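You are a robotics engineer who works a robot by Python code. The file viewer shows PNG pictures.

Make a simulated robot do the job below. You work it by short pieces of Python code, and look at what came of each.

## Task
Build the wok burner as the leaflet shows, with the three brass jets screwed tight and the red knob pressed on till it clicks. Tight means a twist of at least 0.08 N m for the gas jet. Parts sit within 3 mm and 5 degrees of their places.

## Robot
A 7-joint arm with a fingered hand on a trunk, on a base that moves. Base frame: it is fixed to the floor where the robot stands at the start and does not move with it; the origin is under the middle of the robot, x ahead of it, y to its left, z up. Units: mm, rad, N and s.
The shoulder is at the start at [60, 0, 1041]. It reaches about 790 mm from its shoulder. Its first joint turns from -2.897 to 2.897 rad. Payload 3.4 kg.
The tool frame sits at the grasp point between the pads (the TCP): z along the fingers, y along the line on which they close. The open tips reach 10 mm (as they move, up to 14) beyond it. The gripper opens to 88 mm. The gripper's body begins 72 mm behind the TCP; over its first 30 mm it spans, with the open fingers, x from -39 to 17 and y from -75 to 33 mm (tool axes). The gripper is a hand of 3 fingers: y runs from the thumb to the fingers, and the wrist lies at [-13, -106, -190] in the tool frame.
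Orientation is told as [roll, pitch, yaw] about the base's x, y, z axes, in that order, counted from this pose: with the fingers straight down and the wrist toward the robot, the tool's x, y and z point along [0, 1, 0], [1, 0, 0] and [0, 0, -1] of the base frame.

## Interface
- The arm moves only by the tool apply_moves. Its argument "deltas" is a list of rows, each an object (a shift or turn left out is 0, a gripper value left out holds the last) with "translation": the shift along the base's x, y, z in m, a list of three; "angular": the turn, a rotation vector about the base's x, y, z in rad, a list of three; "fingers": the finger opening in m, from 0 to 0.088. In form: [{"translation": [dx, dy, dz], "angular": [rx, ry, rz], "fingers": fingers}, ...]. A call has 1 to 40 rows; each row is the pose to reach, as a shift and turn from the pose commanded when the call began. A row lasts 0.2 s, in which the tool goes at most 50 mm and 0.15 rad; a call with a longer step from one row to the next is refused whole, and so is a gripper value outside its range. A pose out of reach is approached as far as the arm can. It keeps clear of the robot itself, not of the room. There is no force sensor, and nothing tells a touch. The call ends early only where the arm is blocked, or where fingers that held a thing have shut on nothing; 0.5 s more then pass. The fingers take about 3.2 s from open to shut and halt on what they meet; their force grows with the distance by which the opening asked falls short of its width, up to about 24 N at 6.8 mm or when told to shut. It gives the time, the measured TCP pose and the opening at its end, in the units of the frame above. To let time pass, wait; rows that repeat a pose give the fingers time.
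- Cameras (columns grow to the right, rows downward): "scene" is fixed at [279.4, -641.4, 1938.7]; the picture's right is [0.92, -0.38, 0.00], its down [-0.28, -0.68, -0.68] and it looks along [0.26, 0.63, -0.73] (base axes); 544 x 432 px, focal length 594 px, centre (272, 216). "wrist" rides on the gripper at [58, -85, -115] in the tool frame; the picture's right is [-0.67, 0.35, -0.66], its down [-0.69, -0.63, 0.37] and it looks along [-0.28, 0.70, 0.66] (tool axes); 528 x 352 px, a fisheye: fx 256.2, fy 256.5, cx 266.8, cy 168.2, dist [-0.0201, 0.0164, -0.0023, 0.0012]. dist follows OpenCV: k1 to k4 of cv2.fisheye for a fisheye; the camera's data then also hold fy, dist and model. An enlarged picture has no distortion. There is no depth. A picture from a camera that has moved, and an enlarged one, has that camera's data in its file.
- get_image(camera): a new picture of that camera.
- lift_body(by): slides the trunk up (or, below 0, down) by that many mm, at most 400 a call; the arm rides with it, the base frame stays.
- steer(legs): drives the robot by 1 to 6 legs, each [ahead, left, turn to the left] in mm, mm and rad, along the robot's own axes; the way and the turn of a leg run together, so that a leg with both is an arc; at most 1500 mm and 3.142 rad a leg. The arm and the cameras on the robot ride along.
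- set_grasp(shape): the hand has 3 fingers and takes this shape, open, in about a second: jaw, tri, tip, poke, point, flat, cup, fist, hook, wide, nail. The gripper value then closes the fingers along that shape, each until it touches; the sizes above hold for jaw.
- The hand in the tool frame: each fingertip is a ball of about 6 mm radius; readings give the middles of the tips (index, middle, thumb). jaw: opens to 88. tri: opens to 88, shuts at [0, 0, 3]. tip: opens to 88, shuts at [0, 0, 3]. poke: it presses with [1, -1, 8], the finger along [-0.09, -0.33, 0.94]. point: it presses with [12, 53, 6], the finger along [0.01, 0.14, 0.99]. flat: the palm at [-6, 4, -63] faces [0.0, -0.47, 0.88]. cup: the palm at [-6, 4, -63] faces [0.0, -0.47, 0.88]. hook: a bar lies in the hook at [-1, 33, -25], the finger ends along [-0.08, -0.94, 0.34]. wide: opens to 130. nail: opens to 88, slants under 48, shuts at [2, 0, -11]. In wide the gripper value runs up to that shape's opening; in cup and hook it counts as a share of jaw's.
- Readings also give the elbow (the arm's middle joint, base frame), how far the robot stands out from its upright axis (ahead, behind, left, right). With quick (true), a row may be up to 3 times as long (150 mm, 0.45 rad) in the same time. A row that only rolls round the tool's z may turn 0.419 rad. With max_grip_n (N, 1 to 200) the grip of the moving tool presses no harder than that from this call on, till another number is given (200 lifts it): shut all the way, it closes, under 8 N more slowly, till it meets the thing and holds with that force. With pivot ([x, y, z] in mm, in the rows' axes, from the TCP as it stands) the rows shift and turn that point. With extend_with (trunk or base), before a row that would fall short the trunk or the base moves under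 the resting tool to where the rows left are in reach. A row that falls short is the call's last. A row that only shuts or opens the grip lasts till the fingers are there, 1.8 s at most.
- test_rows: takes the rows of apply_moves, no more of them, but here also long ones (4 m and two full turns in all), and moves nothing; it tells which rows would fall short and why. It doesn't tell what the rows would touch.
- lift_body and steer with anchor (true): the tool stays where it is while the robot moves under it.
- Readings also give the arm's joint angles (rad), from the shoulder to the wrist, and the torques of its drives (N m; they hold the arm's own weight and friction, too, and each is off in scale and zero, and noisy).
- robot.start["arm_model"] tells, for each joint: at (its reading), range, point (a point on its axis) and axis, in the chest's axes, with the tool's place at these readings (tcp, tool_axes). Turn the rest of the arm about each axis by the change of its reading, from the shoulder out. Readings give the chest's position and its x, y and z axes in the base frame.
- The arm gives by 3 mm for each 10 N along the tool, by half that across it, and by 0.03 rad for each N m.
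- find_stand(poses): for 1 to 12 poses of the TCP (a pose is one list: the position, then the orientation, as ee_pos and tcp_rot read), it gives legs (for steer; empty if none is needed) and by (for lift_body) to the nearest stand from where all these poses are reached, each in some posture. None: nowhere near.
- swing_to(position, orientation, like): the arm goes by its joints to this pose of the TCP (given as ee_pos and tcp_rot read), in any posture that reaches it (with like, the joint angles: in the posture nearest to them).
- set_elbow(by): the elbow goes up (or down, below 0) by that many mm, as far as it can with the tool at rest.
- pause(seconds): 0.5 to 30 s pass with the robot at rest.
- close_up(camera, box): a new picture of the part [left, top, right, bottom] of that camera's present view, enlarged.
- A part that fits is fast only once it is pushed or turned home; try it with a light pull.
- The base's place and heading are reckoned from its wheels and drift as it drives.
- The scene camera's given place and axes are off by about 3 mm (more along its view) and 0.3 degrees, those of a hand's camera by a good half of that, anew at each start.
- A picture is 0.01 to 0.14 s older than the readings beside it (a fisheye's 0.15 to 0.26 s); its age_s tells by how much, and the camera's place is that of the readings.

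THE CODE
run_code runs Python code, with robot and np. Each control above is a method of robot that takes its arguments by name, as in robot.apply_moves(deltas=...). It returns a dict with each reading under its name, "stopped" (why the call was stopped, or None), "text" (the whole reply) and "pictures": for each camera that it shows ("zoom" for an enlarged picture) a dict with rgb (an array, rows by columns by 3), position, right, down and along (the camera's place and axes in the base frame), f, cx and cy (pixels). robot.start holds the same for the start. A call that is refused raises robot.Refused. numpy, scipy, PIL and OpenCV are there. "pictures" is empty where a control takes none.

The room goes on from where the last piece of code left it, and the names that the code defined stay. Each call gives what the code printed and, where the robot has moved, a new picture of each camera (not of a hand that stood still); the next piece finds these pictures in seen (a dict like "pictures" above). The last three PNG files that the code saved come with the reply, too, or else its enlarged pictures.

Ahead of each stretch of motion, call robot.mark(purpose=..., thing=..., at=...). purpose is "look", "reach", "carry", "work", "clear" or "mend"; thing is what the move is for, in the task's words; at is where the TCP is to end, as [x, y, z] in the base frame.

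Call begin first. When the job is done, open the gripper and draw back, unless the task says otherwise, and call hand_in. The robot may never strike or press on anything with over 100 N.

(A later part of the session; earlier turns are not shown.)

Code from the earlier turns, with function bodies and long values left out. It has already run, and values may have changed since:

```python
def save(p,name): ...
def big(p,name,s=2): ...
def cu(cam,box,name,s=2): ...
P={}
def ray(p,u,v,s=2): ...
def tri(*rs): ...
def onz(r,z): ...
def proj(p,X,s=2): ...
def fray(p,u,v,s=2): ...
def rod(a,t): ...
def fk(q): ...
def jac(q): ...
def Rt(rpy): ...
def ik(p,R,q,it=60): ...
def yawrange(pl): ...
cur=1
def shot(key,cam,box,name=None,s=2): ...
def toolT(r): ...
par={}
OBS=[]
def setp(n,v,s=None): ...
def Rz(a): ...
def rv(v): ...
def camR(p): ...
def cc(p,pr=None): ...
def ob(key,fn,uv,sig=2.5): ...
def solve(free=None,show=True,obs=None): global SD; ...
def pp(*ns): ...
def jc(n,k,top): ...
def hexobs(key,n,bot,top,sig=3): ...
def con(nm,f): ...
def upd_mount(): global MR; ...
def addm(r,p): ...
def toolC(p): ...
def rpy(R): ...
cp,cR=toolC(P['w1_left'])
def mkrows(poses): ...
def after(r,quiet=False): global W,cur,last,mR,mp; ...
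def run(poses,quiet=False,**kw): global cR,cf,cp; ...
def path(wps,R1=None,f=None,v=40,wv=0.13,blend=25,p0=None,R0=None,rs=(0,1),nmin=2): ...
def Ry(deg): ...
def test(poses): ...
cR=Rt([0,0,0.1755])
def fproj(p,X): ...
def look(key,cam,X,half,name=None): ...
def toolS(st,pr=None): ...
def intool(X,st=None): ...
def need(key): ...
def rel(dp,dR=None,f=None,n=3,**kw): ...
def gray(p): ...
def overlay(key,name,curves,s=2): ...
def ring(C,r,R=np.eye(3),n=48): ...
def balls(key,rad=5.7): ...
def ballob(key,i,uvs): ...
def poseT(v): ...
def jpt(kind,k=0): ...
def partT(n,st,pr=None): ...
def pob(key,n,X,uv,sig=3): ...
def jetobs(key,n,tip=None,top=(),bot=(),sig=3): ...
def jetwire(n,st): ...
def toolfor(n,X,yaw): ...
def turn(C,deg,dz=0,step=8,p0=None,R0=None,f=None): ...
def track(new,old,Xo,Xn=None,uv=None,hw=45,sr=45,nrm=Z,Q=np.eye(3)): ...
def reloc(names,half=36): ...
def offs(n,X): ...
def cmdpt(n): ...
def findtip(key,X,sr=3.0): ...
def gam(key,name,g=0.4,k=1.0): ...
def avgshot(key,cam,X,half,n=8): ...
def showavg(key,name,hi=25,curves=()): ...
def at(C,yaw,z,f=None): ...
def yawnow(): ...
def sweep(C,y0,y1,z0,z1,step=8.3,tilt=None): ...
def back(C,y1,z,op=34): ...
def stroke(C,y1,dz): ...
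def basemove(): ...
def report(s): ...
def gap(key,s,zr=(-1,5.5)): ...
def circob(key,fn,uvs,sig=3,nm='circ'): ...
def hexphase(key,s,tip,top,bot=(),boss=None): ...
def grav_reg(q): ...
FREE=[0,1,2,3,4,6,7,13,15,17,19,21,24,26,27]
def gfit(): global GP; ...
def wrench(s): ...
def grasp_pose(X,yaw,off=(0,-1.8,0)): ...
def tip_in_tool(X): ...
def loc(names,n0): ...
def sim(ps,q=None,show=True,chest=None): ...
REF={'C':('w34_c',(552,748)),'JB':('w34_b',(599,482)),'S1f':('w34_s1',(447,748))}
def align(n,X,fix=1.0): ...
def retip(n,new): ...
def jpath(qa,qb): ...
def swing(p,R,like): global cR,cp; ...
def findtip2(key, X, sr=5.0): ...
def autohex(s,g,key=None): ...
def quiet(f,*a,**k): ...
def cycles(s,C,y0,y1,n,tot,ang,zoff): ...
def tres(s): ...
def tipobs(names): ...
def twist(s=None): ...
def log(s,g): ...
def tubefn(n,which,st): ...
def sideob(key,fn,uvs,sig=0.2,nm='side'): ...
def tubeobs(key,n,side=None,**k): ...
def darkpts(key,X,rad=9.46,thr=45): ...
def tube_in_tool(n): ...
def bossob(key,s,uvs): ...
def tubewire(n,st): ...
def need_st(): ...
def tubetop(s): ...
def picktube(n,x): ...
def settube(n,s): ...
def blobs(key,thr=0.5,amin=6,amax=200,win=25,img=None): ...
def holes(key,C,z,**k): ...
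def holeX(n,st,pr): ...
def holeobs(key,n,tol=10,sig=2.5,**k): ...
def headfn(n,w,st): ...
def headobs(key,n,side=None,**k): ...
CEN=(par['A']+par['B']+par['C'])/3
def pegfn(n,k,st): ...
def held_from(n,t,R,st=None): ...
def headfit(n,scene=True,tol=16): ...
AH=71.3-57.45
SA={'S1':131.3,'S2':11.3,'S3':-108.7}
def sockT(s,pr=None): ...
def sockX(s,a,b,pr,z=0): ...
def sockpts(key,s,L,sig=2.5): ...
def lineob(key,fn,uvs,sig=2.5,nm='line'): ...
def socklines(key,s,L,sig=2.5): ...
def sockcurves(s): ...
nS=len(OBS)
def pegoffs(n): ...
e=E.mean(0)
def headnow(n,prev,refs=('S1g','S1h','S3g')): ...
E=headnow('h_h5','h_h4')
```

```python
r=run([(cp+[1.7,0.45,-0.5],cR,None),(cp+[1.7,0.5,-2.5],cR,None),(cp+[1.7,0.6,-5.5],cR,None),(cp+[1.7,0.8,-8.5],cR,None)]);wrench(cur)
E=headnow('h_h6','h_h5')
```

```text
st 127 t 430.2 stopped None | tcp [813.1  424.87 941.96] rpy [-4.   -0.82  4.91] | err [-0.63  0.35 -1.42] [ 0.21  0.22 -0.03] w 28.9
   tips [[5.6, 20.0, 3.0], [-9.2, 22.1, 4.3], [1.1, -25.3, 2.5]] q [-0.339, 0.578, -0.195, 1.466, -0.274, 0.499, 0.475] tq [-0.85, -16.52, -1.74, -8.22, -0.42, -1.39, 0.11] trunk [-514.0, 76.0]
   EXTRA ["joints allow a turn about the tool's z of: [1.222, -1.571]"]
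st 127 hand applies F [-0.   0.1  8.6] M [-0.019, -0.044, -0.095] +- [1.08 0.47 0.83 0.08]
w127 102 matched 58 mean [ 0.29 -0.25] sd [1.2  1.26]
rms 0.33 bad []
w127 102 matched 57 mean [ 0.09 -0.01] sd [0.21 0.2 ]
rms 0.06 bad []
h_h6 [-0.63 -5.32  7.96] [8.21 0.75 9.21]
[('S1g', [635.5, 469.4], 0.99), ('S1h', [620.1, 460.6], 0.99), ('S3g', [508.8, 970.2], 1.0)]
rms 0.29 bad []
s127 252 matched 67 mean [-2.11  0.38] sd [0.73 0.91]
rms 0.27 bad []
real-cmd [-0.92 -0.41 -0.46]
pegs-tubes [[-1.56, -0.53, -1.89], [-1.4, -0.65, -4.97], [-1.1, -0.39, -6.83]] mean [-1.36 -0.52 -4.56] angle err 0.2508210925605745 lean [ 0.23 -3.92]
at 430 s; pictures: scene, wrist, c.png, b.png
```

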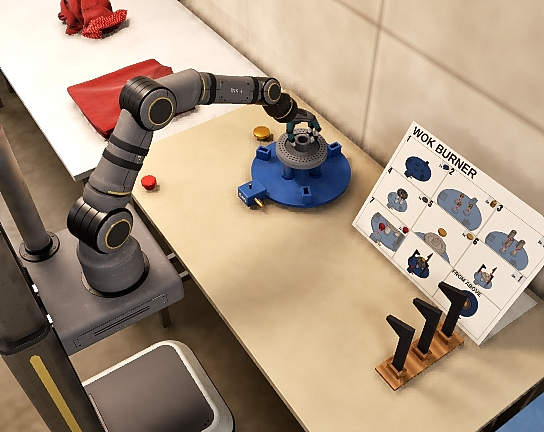

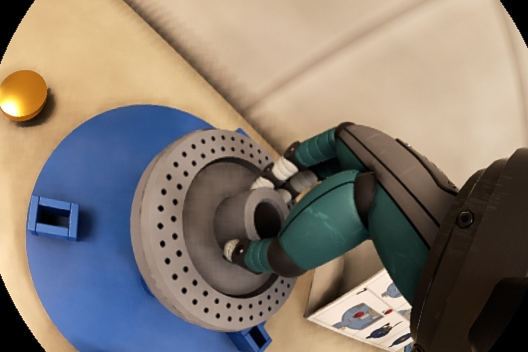

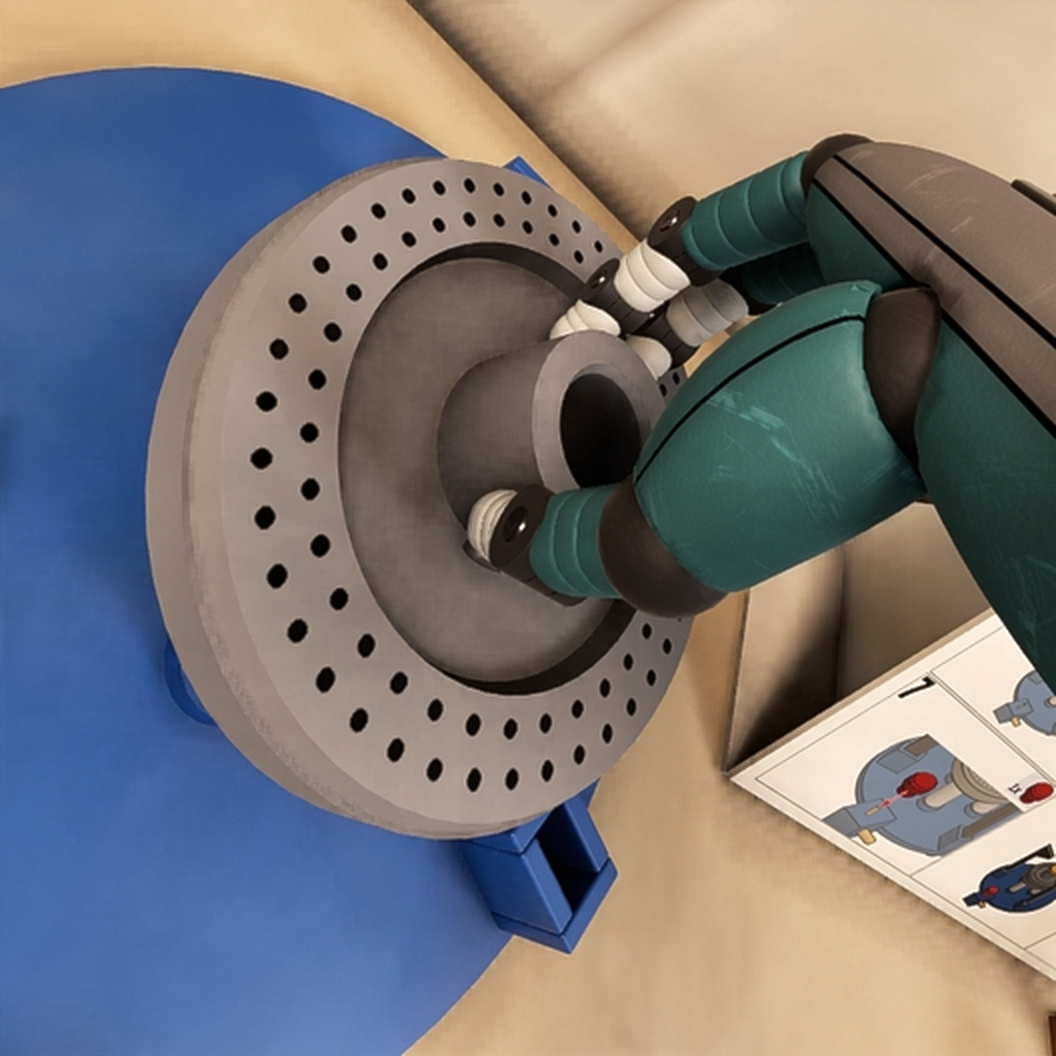

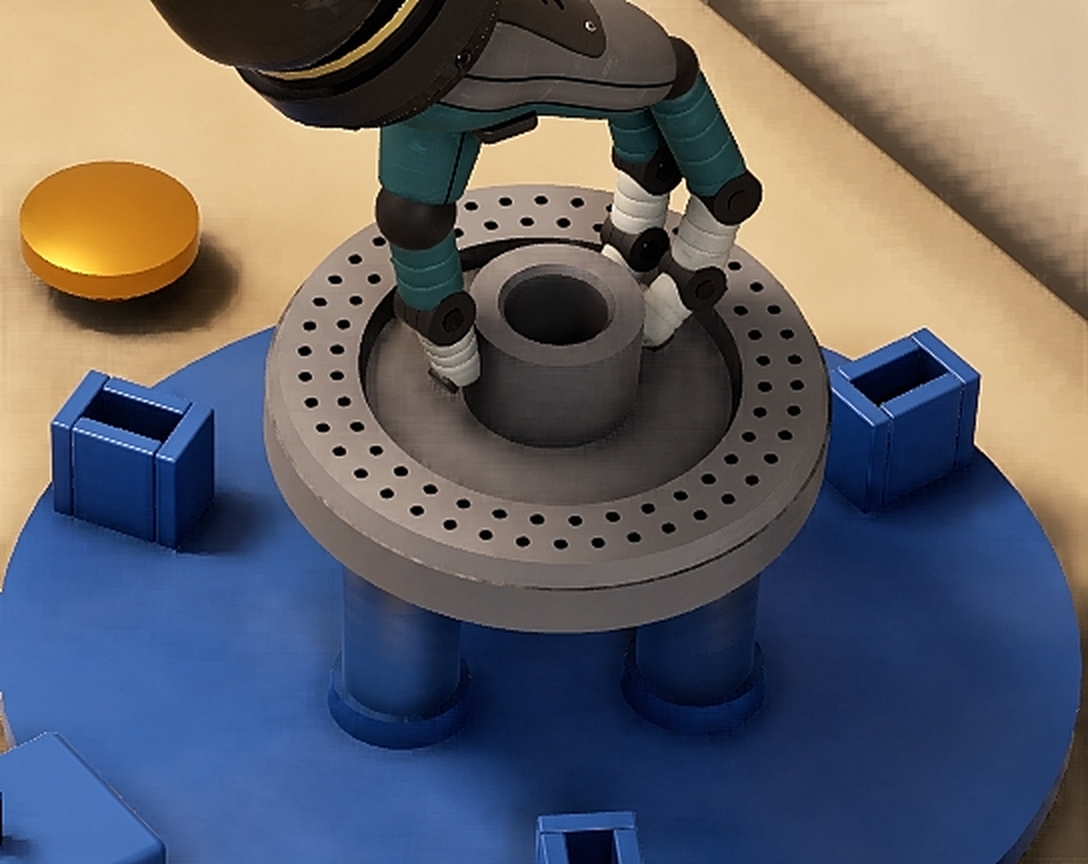

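```python
r=run([(cp+[0.6,0.8,-2],cR,None),(cp+[0.8,1.8,-4.7],cR,None),(cp+[0.8,3.0,-7.2],cR,None),(cp+[0.8,3.4,-9],cR,None)]);wrench(cur)
par['h_h6'][3]-=np.radians(3)
E=headnow('h_h7','h_h6')
```

```text
st 128 t 431.2 stopped None | tcp [815.57 428.77 935.48] rpy [-4.12 -0.88  4.86] | err [1.04 0.85 1.1 ] [ 0.1   0.16 -0.08] w 29.0
   tips [[5.0, 19.7, 3.5], [-9.0, 21.8, 3.0], [-0.1, -25.7, 2.2]] q [-0.347, 0.6, -0.201, 1.454, -0.278, 0.492, 0.489] tq [-0.79, -15.32, -1.42, -7.99, -0.29, -1.32, 0.13] trunk [-514.0, 76.0]
   EXTRA ["joints allow a turn about the tool's z of: [1.222, -1.571]"]
st 128 hand applies F [1.1 0.8 6.7] M [-0.022, -0.011, -0.104] +- [1.08 0.47 0.84 0.08]
w128 113 matched 60 mean [1.   1.86] sd [2.04 1.1 ]
rms 0.44 bad []
w128 113 matched 58 mean [ 0.16 -0.09] sd [0.33 0.54]
rms 0.15 bad []
h_h7 [-0.87 -5.21  8.4 ] [4.35 0.75 9.26]
[('S1g', [660.3, 453.4], 1.0), ('S1h', [643.3, 440.3], 0.99), ('S3g', [522.9, 1040.2], 0.86)]
rms 0.25 bad []
s128 265 matched 66 mean [-0.54 -1.3 ] sd [0.71 0.67]
rms 0.21 bad []
real-cmd [-0.41  0.11  1.65]
pegs-tubes [[-0.16, -0.25, -11.12], [0.02, -0.49, -11.2], [0.33, -0.27, -11.16]] mean [  0.06  -0.34 -11.16] angle err 0.2705346183696129 lean [-0.06 -0.03]
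at 431 s; pictures: scene, wrist, c.png, b.png
```

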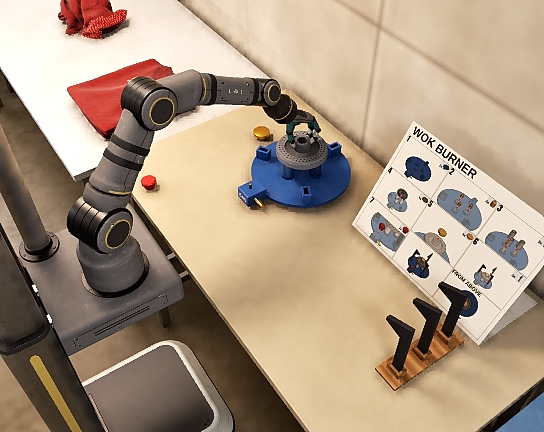

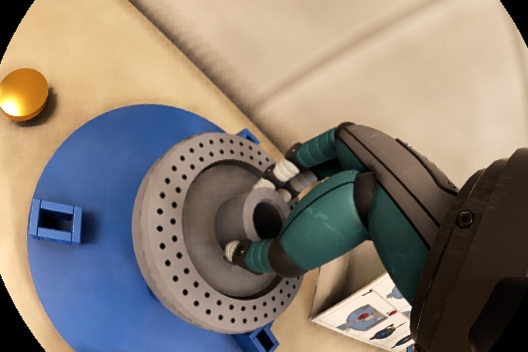

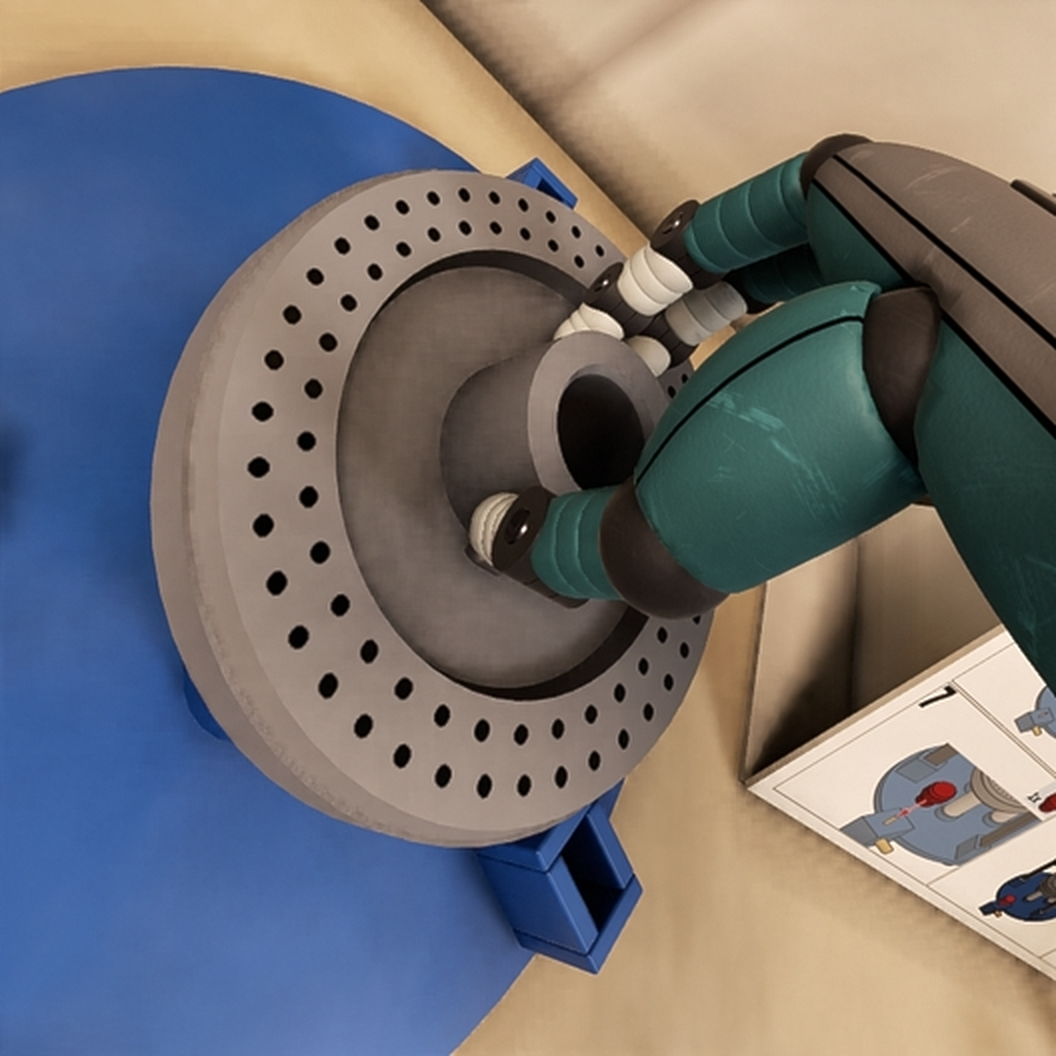

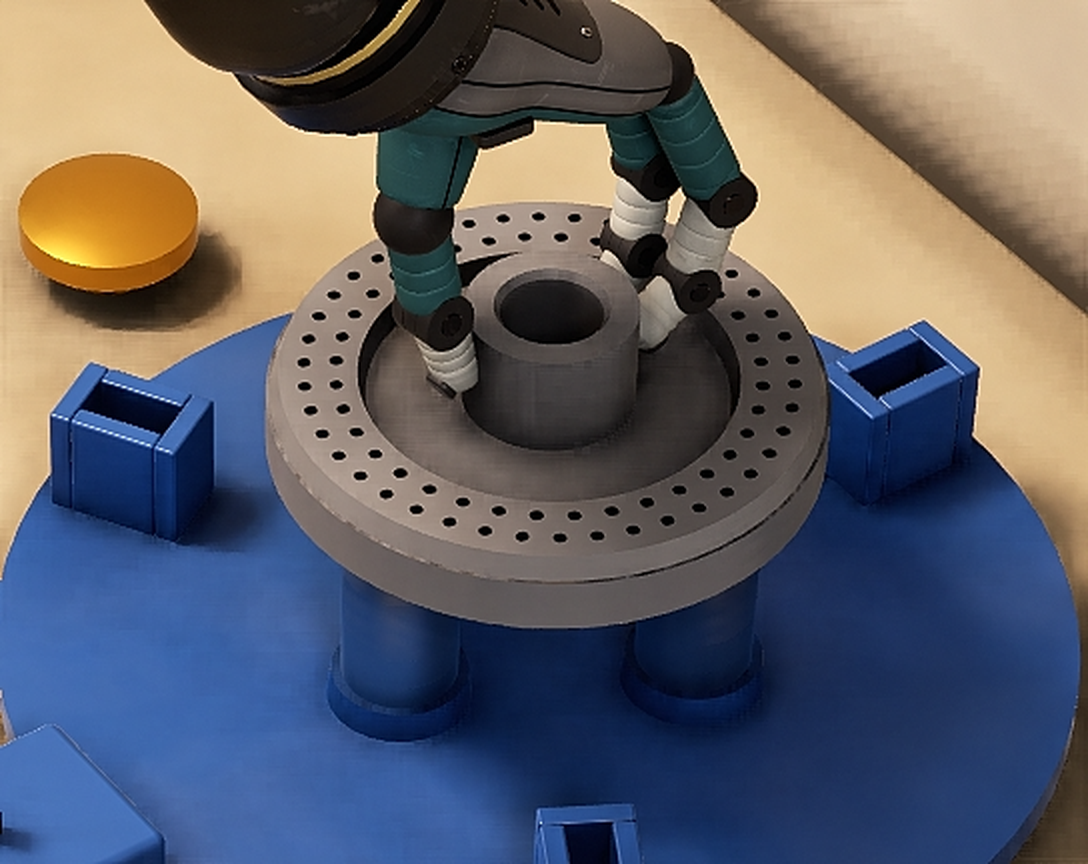

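```python
look('s_cap2','scene',par['CAP']-[0,0,5],30,'a.png')
print([(k,P[k]['position']) for k in P if 'cap' in k])
big(P['w103_cap'],'b.png');big(P['w2_cap'],'c.png')
```

```text
[('s_cap', array([ 279.4, -641.4, 1938.7])), ('w2_cap', array([ 638.5,  367.5, 1069.8])), ('w103_cap', array([ 740.6,  522.9, 1034.2])), ('w125_cap', array([ 725.1,  486.9, 1067. ])), ('s_cap2', array([ 279.4, -641.4, 1938.7]))]
at 431 s; pictures: a.png, b.png, c.png
```

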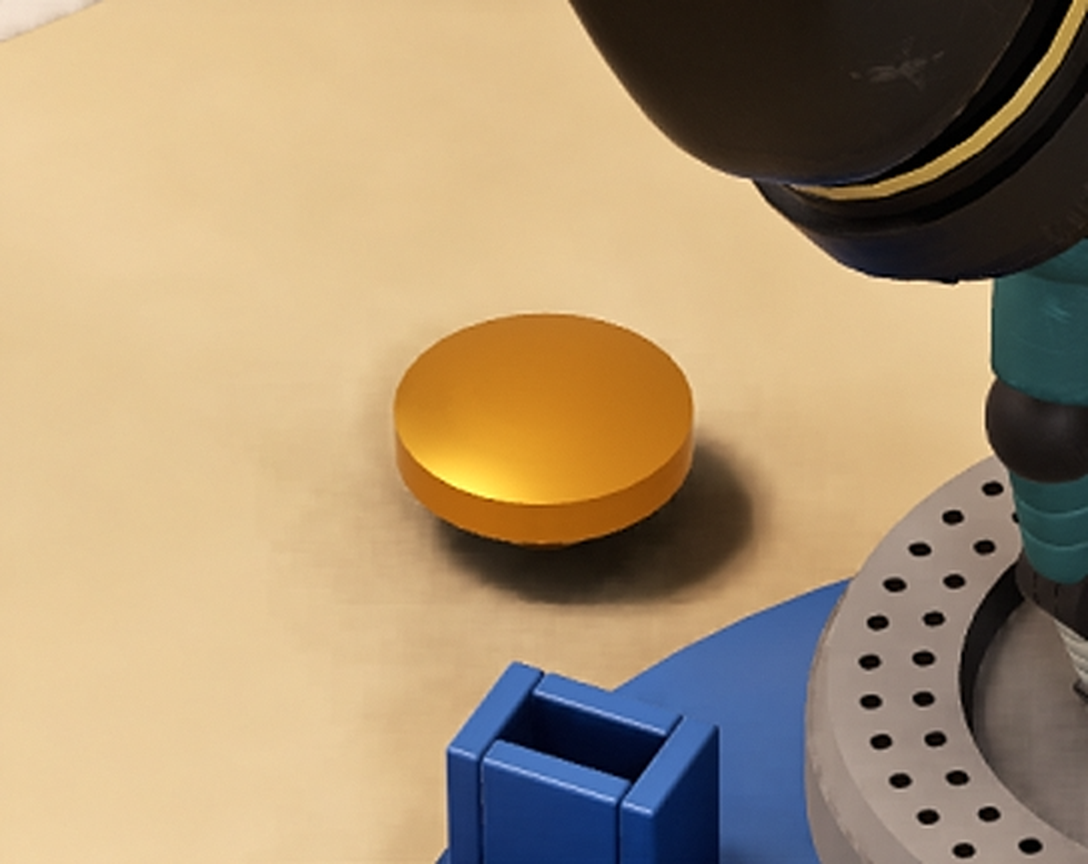

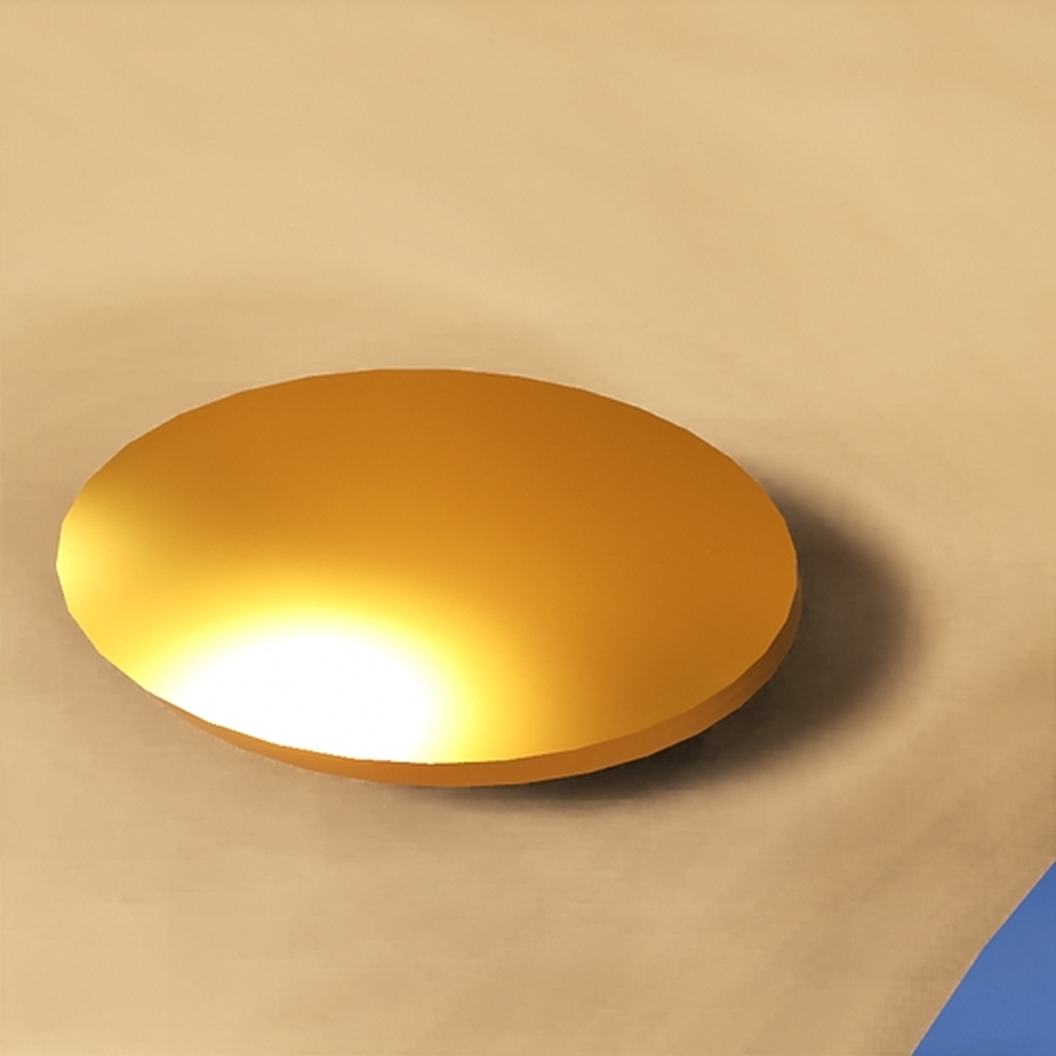

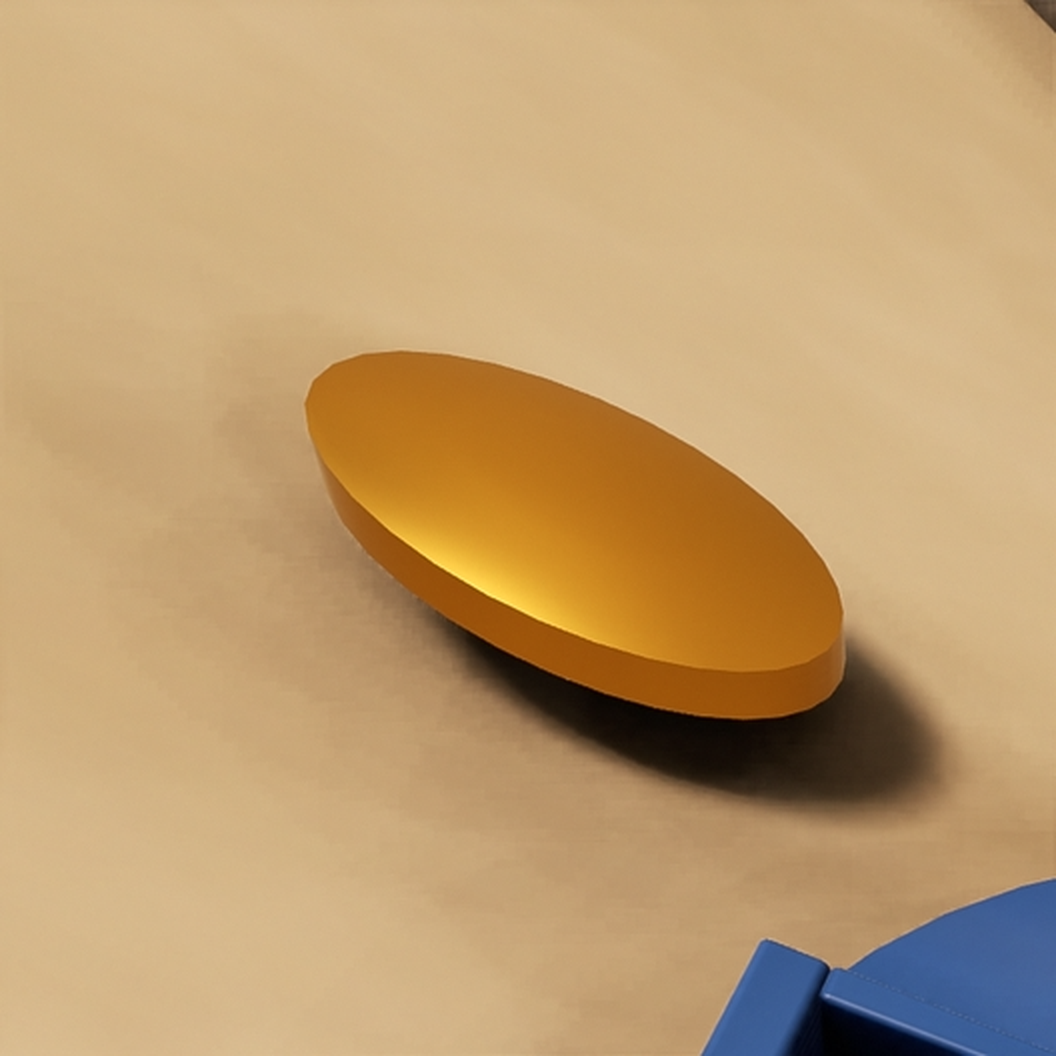

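```python
setp('cap',[778,617.8,840,0,0,0],[20,20,20,0.002,0.002,1e-4]);setp('capd',[24.5,8],5)
def capfn(n,w,st):
    def f(pr):
        t,R=partT(n,st,pr);d=pr['capd'];return t-R[:,2]*(0 if w=='top' else d[1]),R,d[0]
    return f
def capobs(key,n,**k):
    for w,uvs in k.items(): circob(key,capfn(n,w,P[key]['st']),uvs,2.5,n+w)
n0=len(OBS)
capobs('s_cap2','cap',top=[(393,410),(543,313),(694,408),(545,504),(440,479),(650,476)],bot=[(470,531),(620,531),(420,503),(672,497)])
capobs('w125_cap','cap',top=[(69,523),(147,431),(325,400),(570,445),(712,532),(754,620),(690,703),(480,746),(300,719),(120,625)],bot=[(520,774),(350,757),(670,746)])
capobs('w103_cap','cap',top=[(57,568),(180,415),(410,368),(640,408),(785,517),(785,630),(650,728),(440,763),(250,738),(100,656)],bot=[(460,787),(620,764),(300,767)])
capobs('w2_cap','cap',top=[(305,403),(400,351),(843,612),(740,671),(560,625),(400,533),(820,555)],bot=[(745,719),(570,680),(430,607),(825,701)])
loc(['cap','capd'],n0);print(par['cap'],par['capd'],SD['cap'][:3])
t,R=partT('h_h7',cur);setp('head2',np.r_[t,0,0,np.radians(AH+0.27)],[2,2,2,0.01,0.01,0.02]);print(t)
for y in (15,25,35):
    g,Rg=grasp_pose(par['cap'][:3],y);print(y,g);test([(g,Rg,None)])
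```

```text
rms 1.04 bad []
[777.7  616.69 841.72   0.     0.     0.  ] [23.93  8.13] [0.09 0.16 0.25]
[813.47 423.49 944.9 ]
15 [776.84 618.13 841.72]
every row is in reach
fingertips at the last pose, as now bent (base frame): [[795.0, 628.0, 839.0], [800.0, 615.0, 839.0], [753.0, 612.0, 839.0]]
25 [776.54 618.02 841.72]
every row is in reach
fingertips at the last pose, as now bent (base frame): [[792.0, 631.0, 839.0], [800.0, 619.0, 839.0], [754.0, 608.0, 839.0]]
35 [776.27 617.87 841.72]
every row is in reach
fingertips at the last pose, as now bent (base frame): [[790.0, 634.0, 839.0], [799.0, 623.0, 839.0], [756.0, 604.0, 839.0]]
at 431 s; pictures: scene, wrist
```

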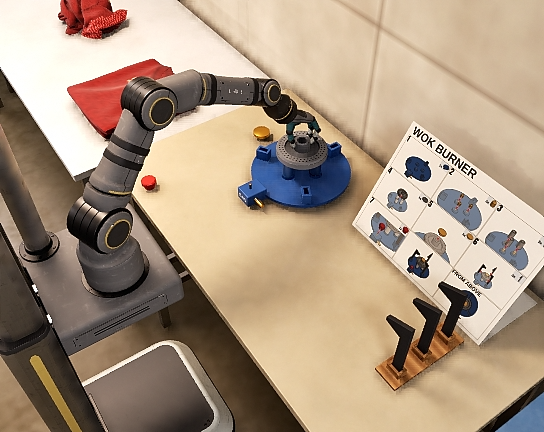

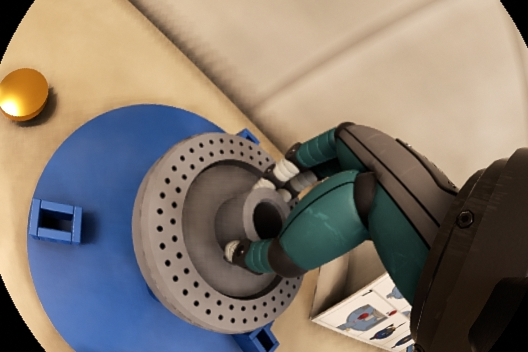

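```python
robot.mark(purpose="clear",thing="burner head",at=[float(x) for x in cp+[0,0,35]])
p1=cp+[0,0,0.5]
r=run([(p1,cR,62)]*2+path([p1+[0,0,32]],p0=p1,f=62,nmin=3))
g,Rg=grasp_pose(par['cap'][:3]+[0,0,-1.5],18,off=(-0.7,-1.8,0))
robot.mark(purpose="reach",thing="brass cap",at=[float(x) for x in g])
ps=path([cp+[-8,60,8],g+[4,-22,110],g+[0,0,30]],Rg,f=62,v=42,blend=45,rs=(0.0,0.8))
print([p[0].round(0).tolist() for p in ps])
r=run(ps);FREE.append(cur)
k='s%d_h'%cur;look(k,'scene',par['head2'][:3]+[0,0,-35],50,'a.png');n0=len(OBS);holeobs(k,'head2',tol=9,amin=3,thr=0.6);loc(['head2'],n0);print(par['head2'][:3],np.degrees(par['head2'][3:]))
look('s%d'%cur,'scene',par['cap'][:3]+[0,0,15],36,'b.png')
look('w%d'%cur,'wrist',par['cap'][:3]+[0,0,5],70,'c.png')
```

```text
st 129 t 434.4 stopped None | tcp [816.19 428.64 966.43] rpy [-4.18 -0.8   4.92] | err [ 1.67  0.72 -0.44] [ 0.03  0.23 -0.02] w 63.9
   tips [[4.6, 37.0, 4.5], [-9.1, 36.9, 3.7], [0.1, -37.5, 2.6]] q [-0.333, 0.562, -0.183, 1.412, -0.262, 0.571, 0.454] tq [-0.07, -10.85, -0.72, -5.07, -0.14, -0.41, 0.0] trunk [-514.0, 76.0]
   EXTRA ["joints allow a turn about the tool's z of: [1.222, -1.396]"]
[[812.0, 443.0, 969.0], [808.0, 474.0, 972.0], [801.0, 512.0, 969.0], [792.0, 549.0, 961.0], [784.0, 584.0, 946.0], [780.0, 606.0, 915.0], [778.0, 614.0, 885.0], [777.0, 618.0, 870.0]]
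st 130 t 436.5 stopped None | tcp [777.95 618.35 872.66] rpy [-0.2   0.16 17.96] | err [0.54 0.03 2.44] [-0.24  0.09 -0.04] w 63.9
   tips [[4.6, 37.0, 4.5], [-9.1, 36.9, 3.7], [0.1, -37.5, 2.6]] q [-0.56, 0.932, -0.113, 1.094, -0.272, 0.532, 0.576] tq [-0.54, -13.14, -0.92, -4.63, -0.17, -0.51, 0.08] trunk [-514.0, 76.0]
   EXTRA ["joints allow a turn about the tool's z of: [0.698, -1.047]"]
s130_h 210 matched 78 mean [ 0.2  -0.34] sd [0.37 0.27]
rms 0.05 bad []
[813.64 423.71 944.81] [-0.06  0.05 14.24]
at 436 s; pictures: scene, wrist, a.png, b.png, c.png
```

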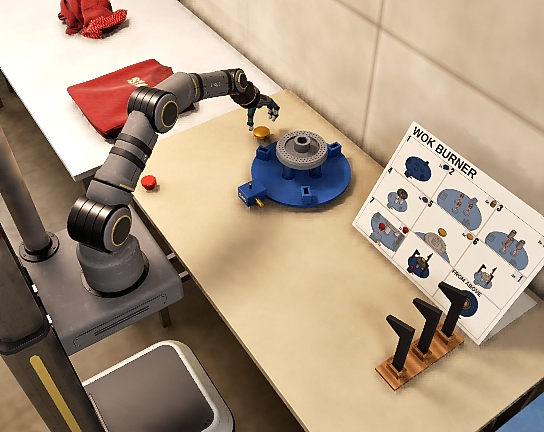

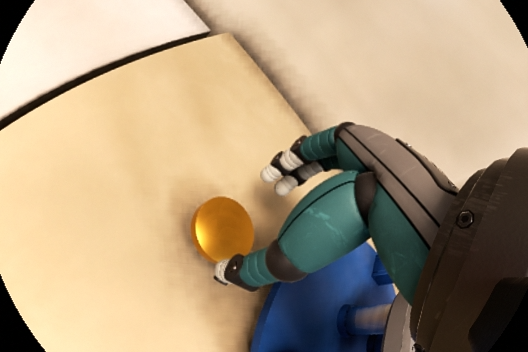

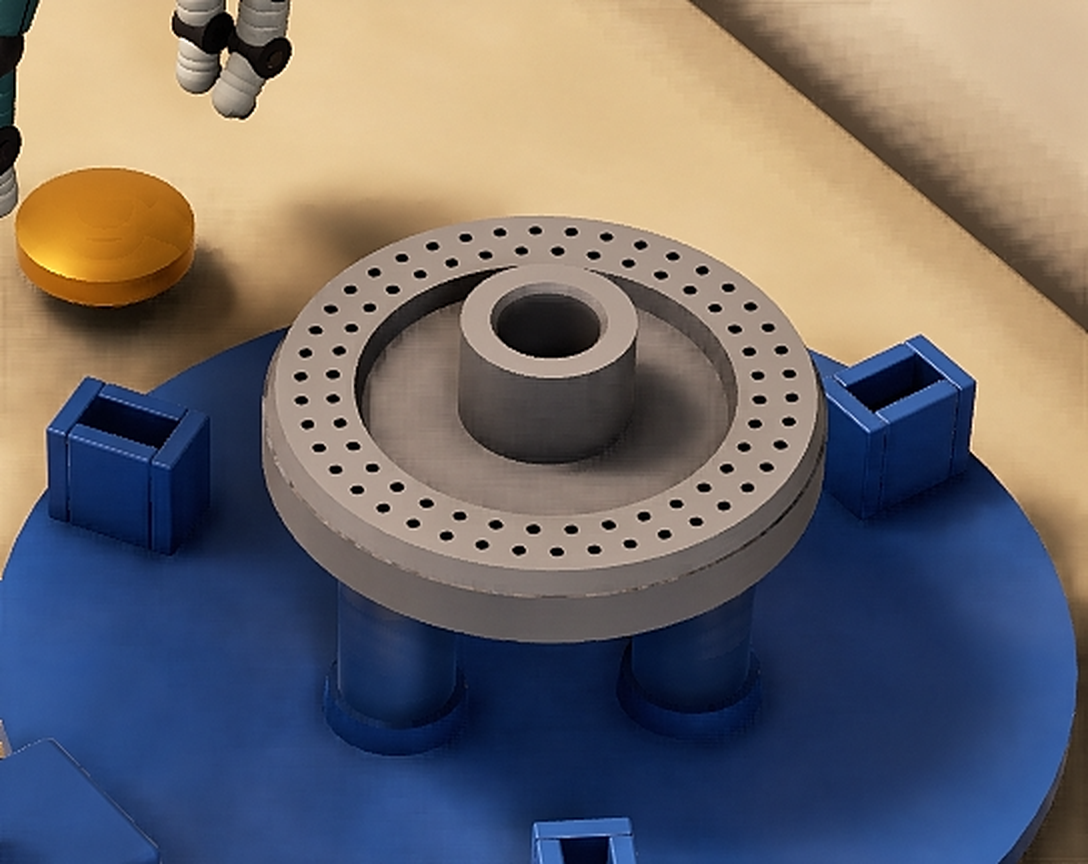

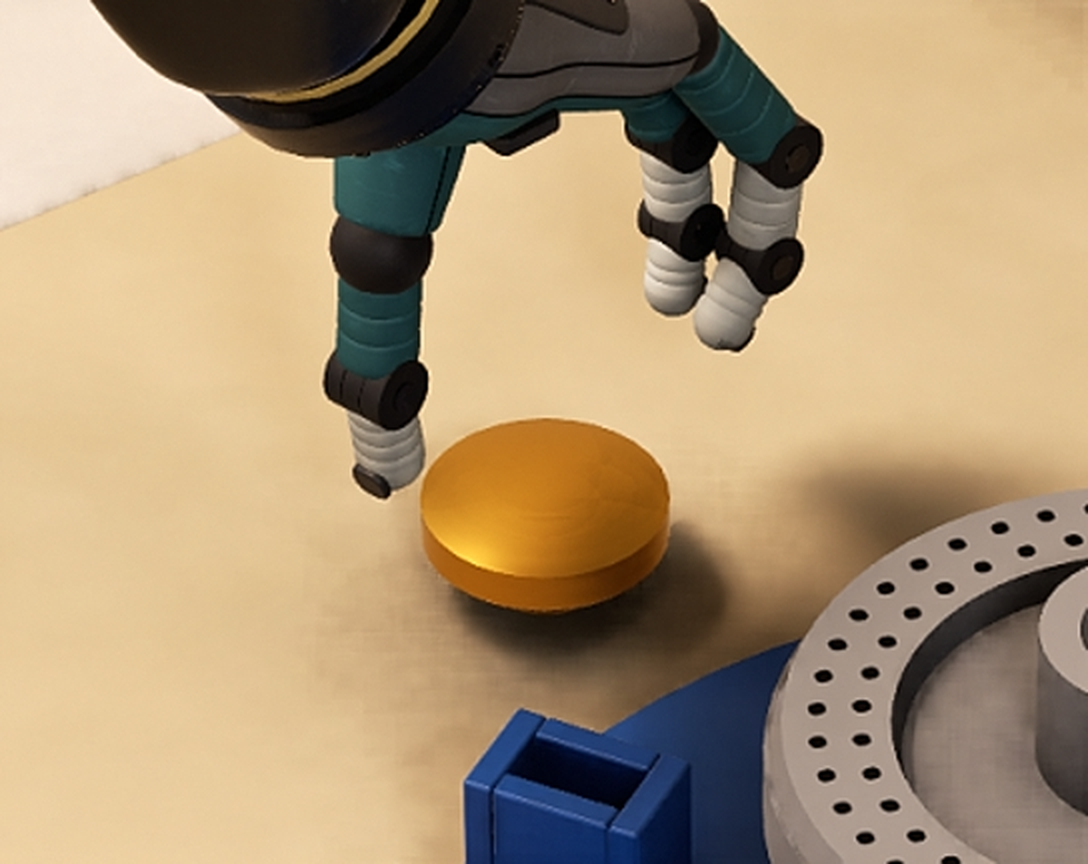

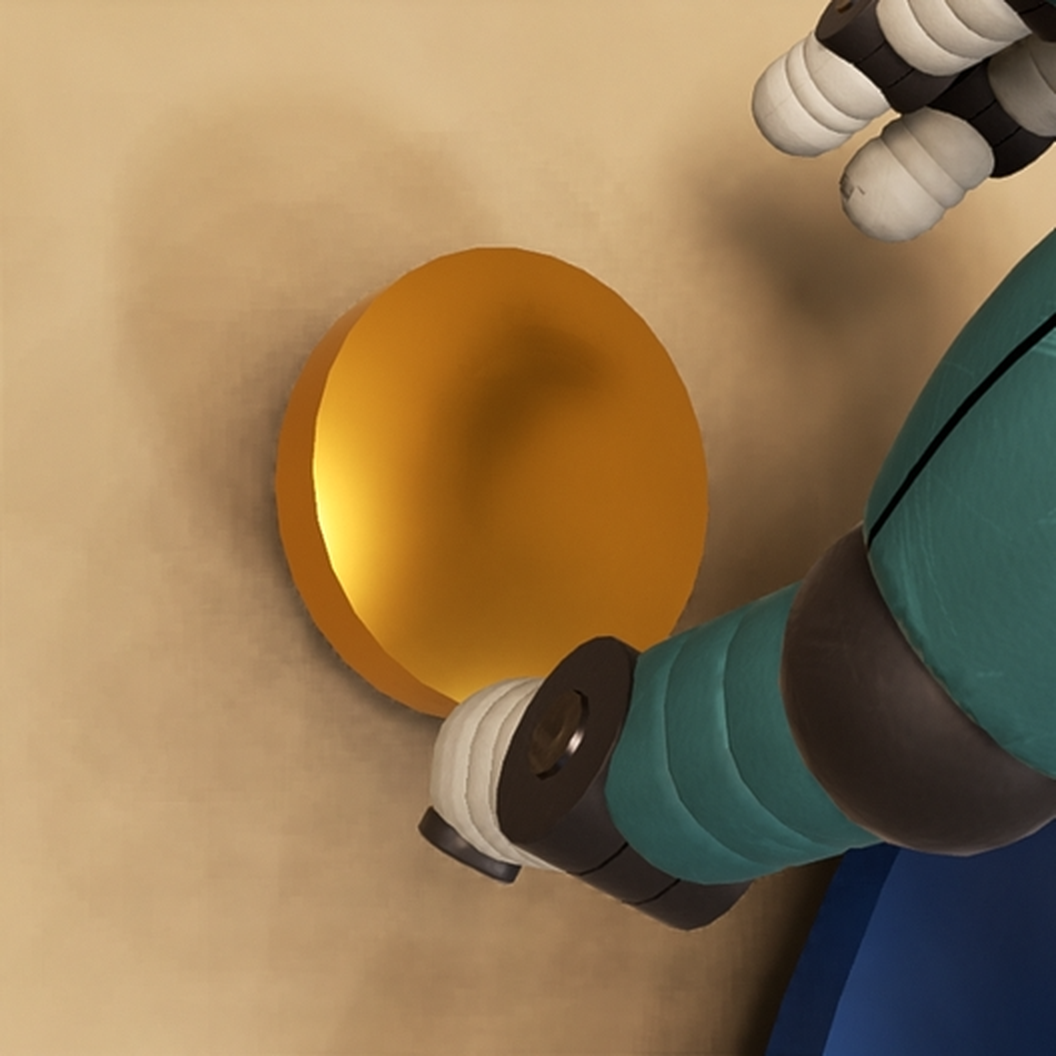

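```python
n0=len(OBS)
capobs('w130','cap',top=[(497,246),(610,288),(690,400),(709,500),(690,595),(313,460),(330,368),(330,560),(385,650),(420,266)],bot=[(276,480),(295,585),(360,679),(290,395)])
loc(['n130'],n0);x=intool(par['cap'][:3]);print(par['n130'],x,toolS(cur)[0]-cp)
TGC=np.array([-1.8,-0.6,-1.5])
d=toolS(cur)[1]@(x-TGC)+0.6*(toolS(cur)[0]-cp-np.array([0.3,0.3,0.5]))
r=run(path([cp+d*[1,1,0.35],cp+d],nmin=5,blend=6));FREE.append(cur);need_st()
look('s%d'%cur,'scene',par['cap'][:3]+[0,0,5],30,'b.png')
look('w%d'%cur,'wrist',par['cap'][:3]+[0,0,0],70,'c.png');print(intool(par['cap'][:3]))
```

```text
rms 0.33 bad []
[ 0.36 -0.89  0.82 -0.   -0.   -0.  ] [-0.26 -0.77 31.85] [ 0.97 -0.99  3.35]
st 131 t 437.9 stopped None | tcp [776.09 619.63 839.19] rpy [-0.24  0.31 17.93] | err [-1.06  0.84  0.62] [-0.32  0.22 -0.07] w 63.9
   tips [[4.6, 37.0, 4.5], [-9.1, 36.9, 3.7], [0.1, -37.5, 2.6]] q [-0.574, 0.995, -0.133, 1.098, -0.279, 0.469, 0.609] tq [-0.03, -13.21, -0.8, -4.82, -0.12, -0.46, 0.0] trunk [-514.0, 76.0]
   EXTRA ["joints allow a turn about the tool's z of: [0.698, -1.047]"]
[-3.3   0.62 -2.52]
at 438 s; pictures: scene, wrist, b.png, c.png
```

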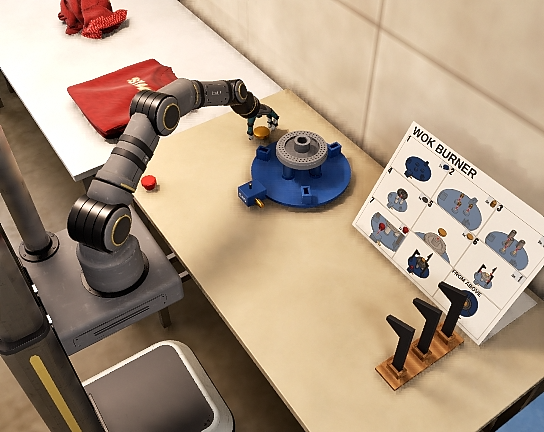

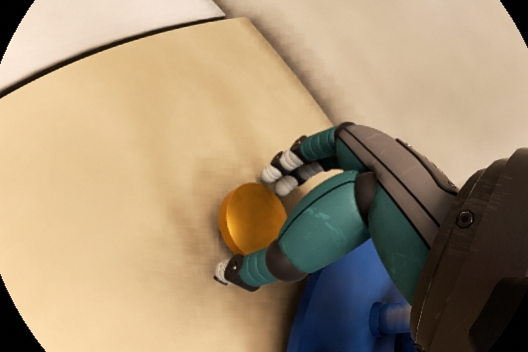

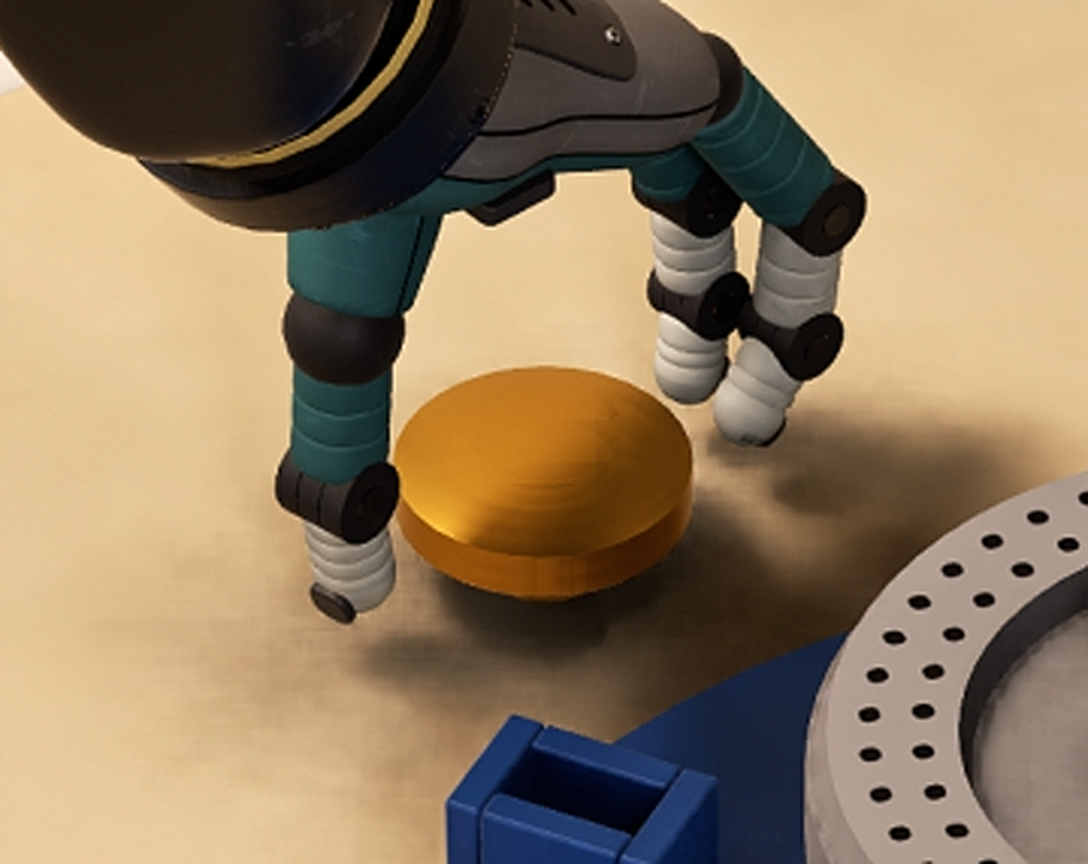

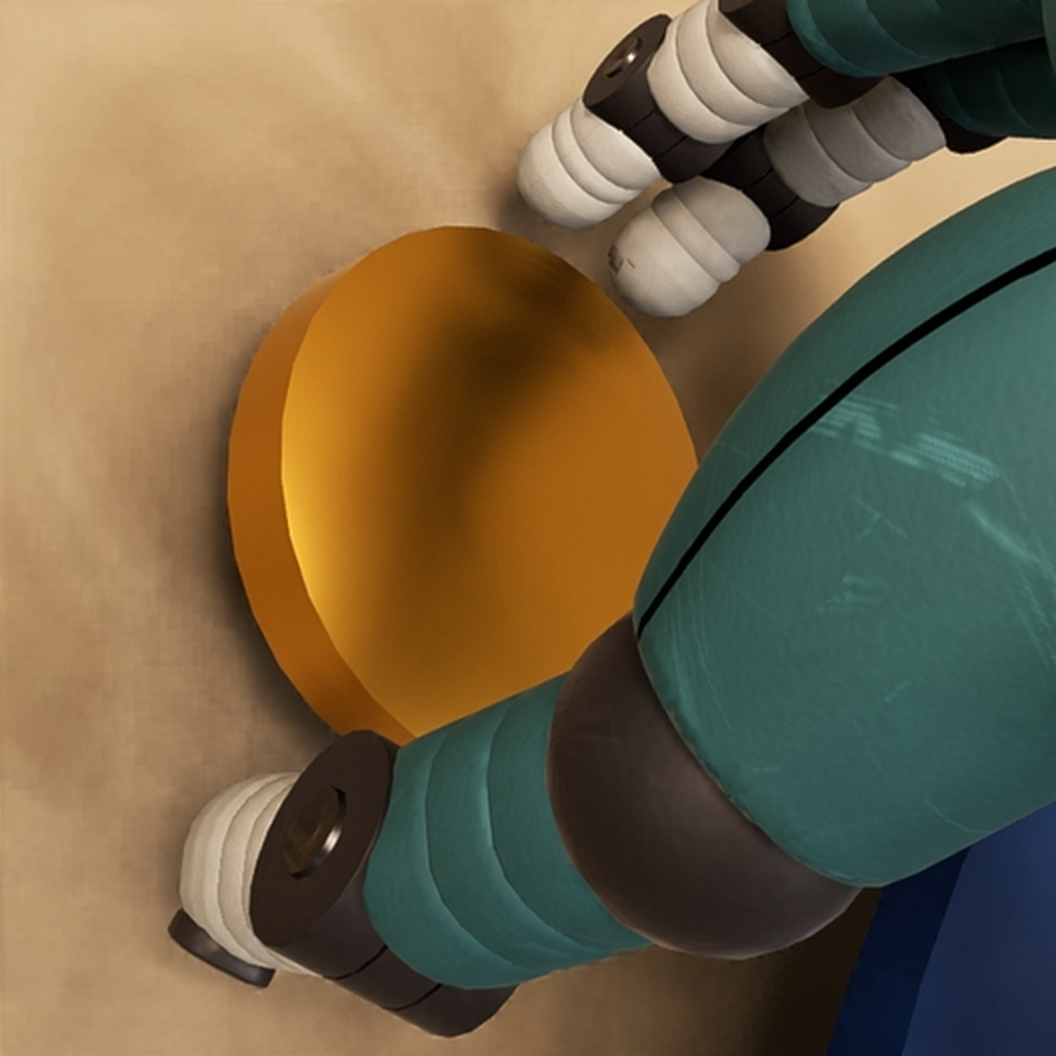

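```python
n0=len(OBS)
capobs('w131','cap',top=[(455,226),(560,255),(640,335),(690,445),(281,465),(300,330),(300,565),(375,697),(385,245)],bot=[(227,490),(250,610),(310,708),(245,375)])
loc(['n131'],n0);x=intool(par['cap'][:3]);print(par['n131'],x,toolS(cur)[0]-cp)
d=toolS(cur)[1]@(x-TGC);print(d)
assert abs(x-TGC).max()<2.5
r=run([(cp+(d*0.7 if abs(d).max()>1 else 0),cR,0)],max_grip_n=7.5)
look('s%d'%cur,'scene',par['cap'][:3]+[0,0,5],30,'b.png')
look('w%d'%cur,'wrist',par['cap'][:3]+[0,0,0],70,'c.png')
```

```text
rms 0.79 bad []
[ 0.52 -0.62  1.22 -0.   -0.   -0.  ] [-2.45  0.23 -1.18] [-0.43  0.15  1.96]
[ 0.99 -0.37 -0.32]
st 132 t 439.6 stopped None | tcp [775.96 619.6  838.98] rpy [-0.24  0.32 17.92] | err [-1.18  0.81  0.4 ] [-0.33  0.23 -0.08] w 41.4
   tips [[5.0, 24.9, 3.0], [-9.5, 25.4, 3.2], [0.1, -29.7, 3.6]] q [-0.574, 0.995, -0.133, 1.098, -0.279, 0.469, 0.609] tq [-0.13, -13.93, -1.1, -4.96, -0.17, -0.46, 0.05] trunk [-514.0, 76.0]
   EXTRA ["joints allow a turn about the tool's z of: [0.698, -1.047]"]
at 440 s; pictures: scene, wrist, b.png, c.png
```

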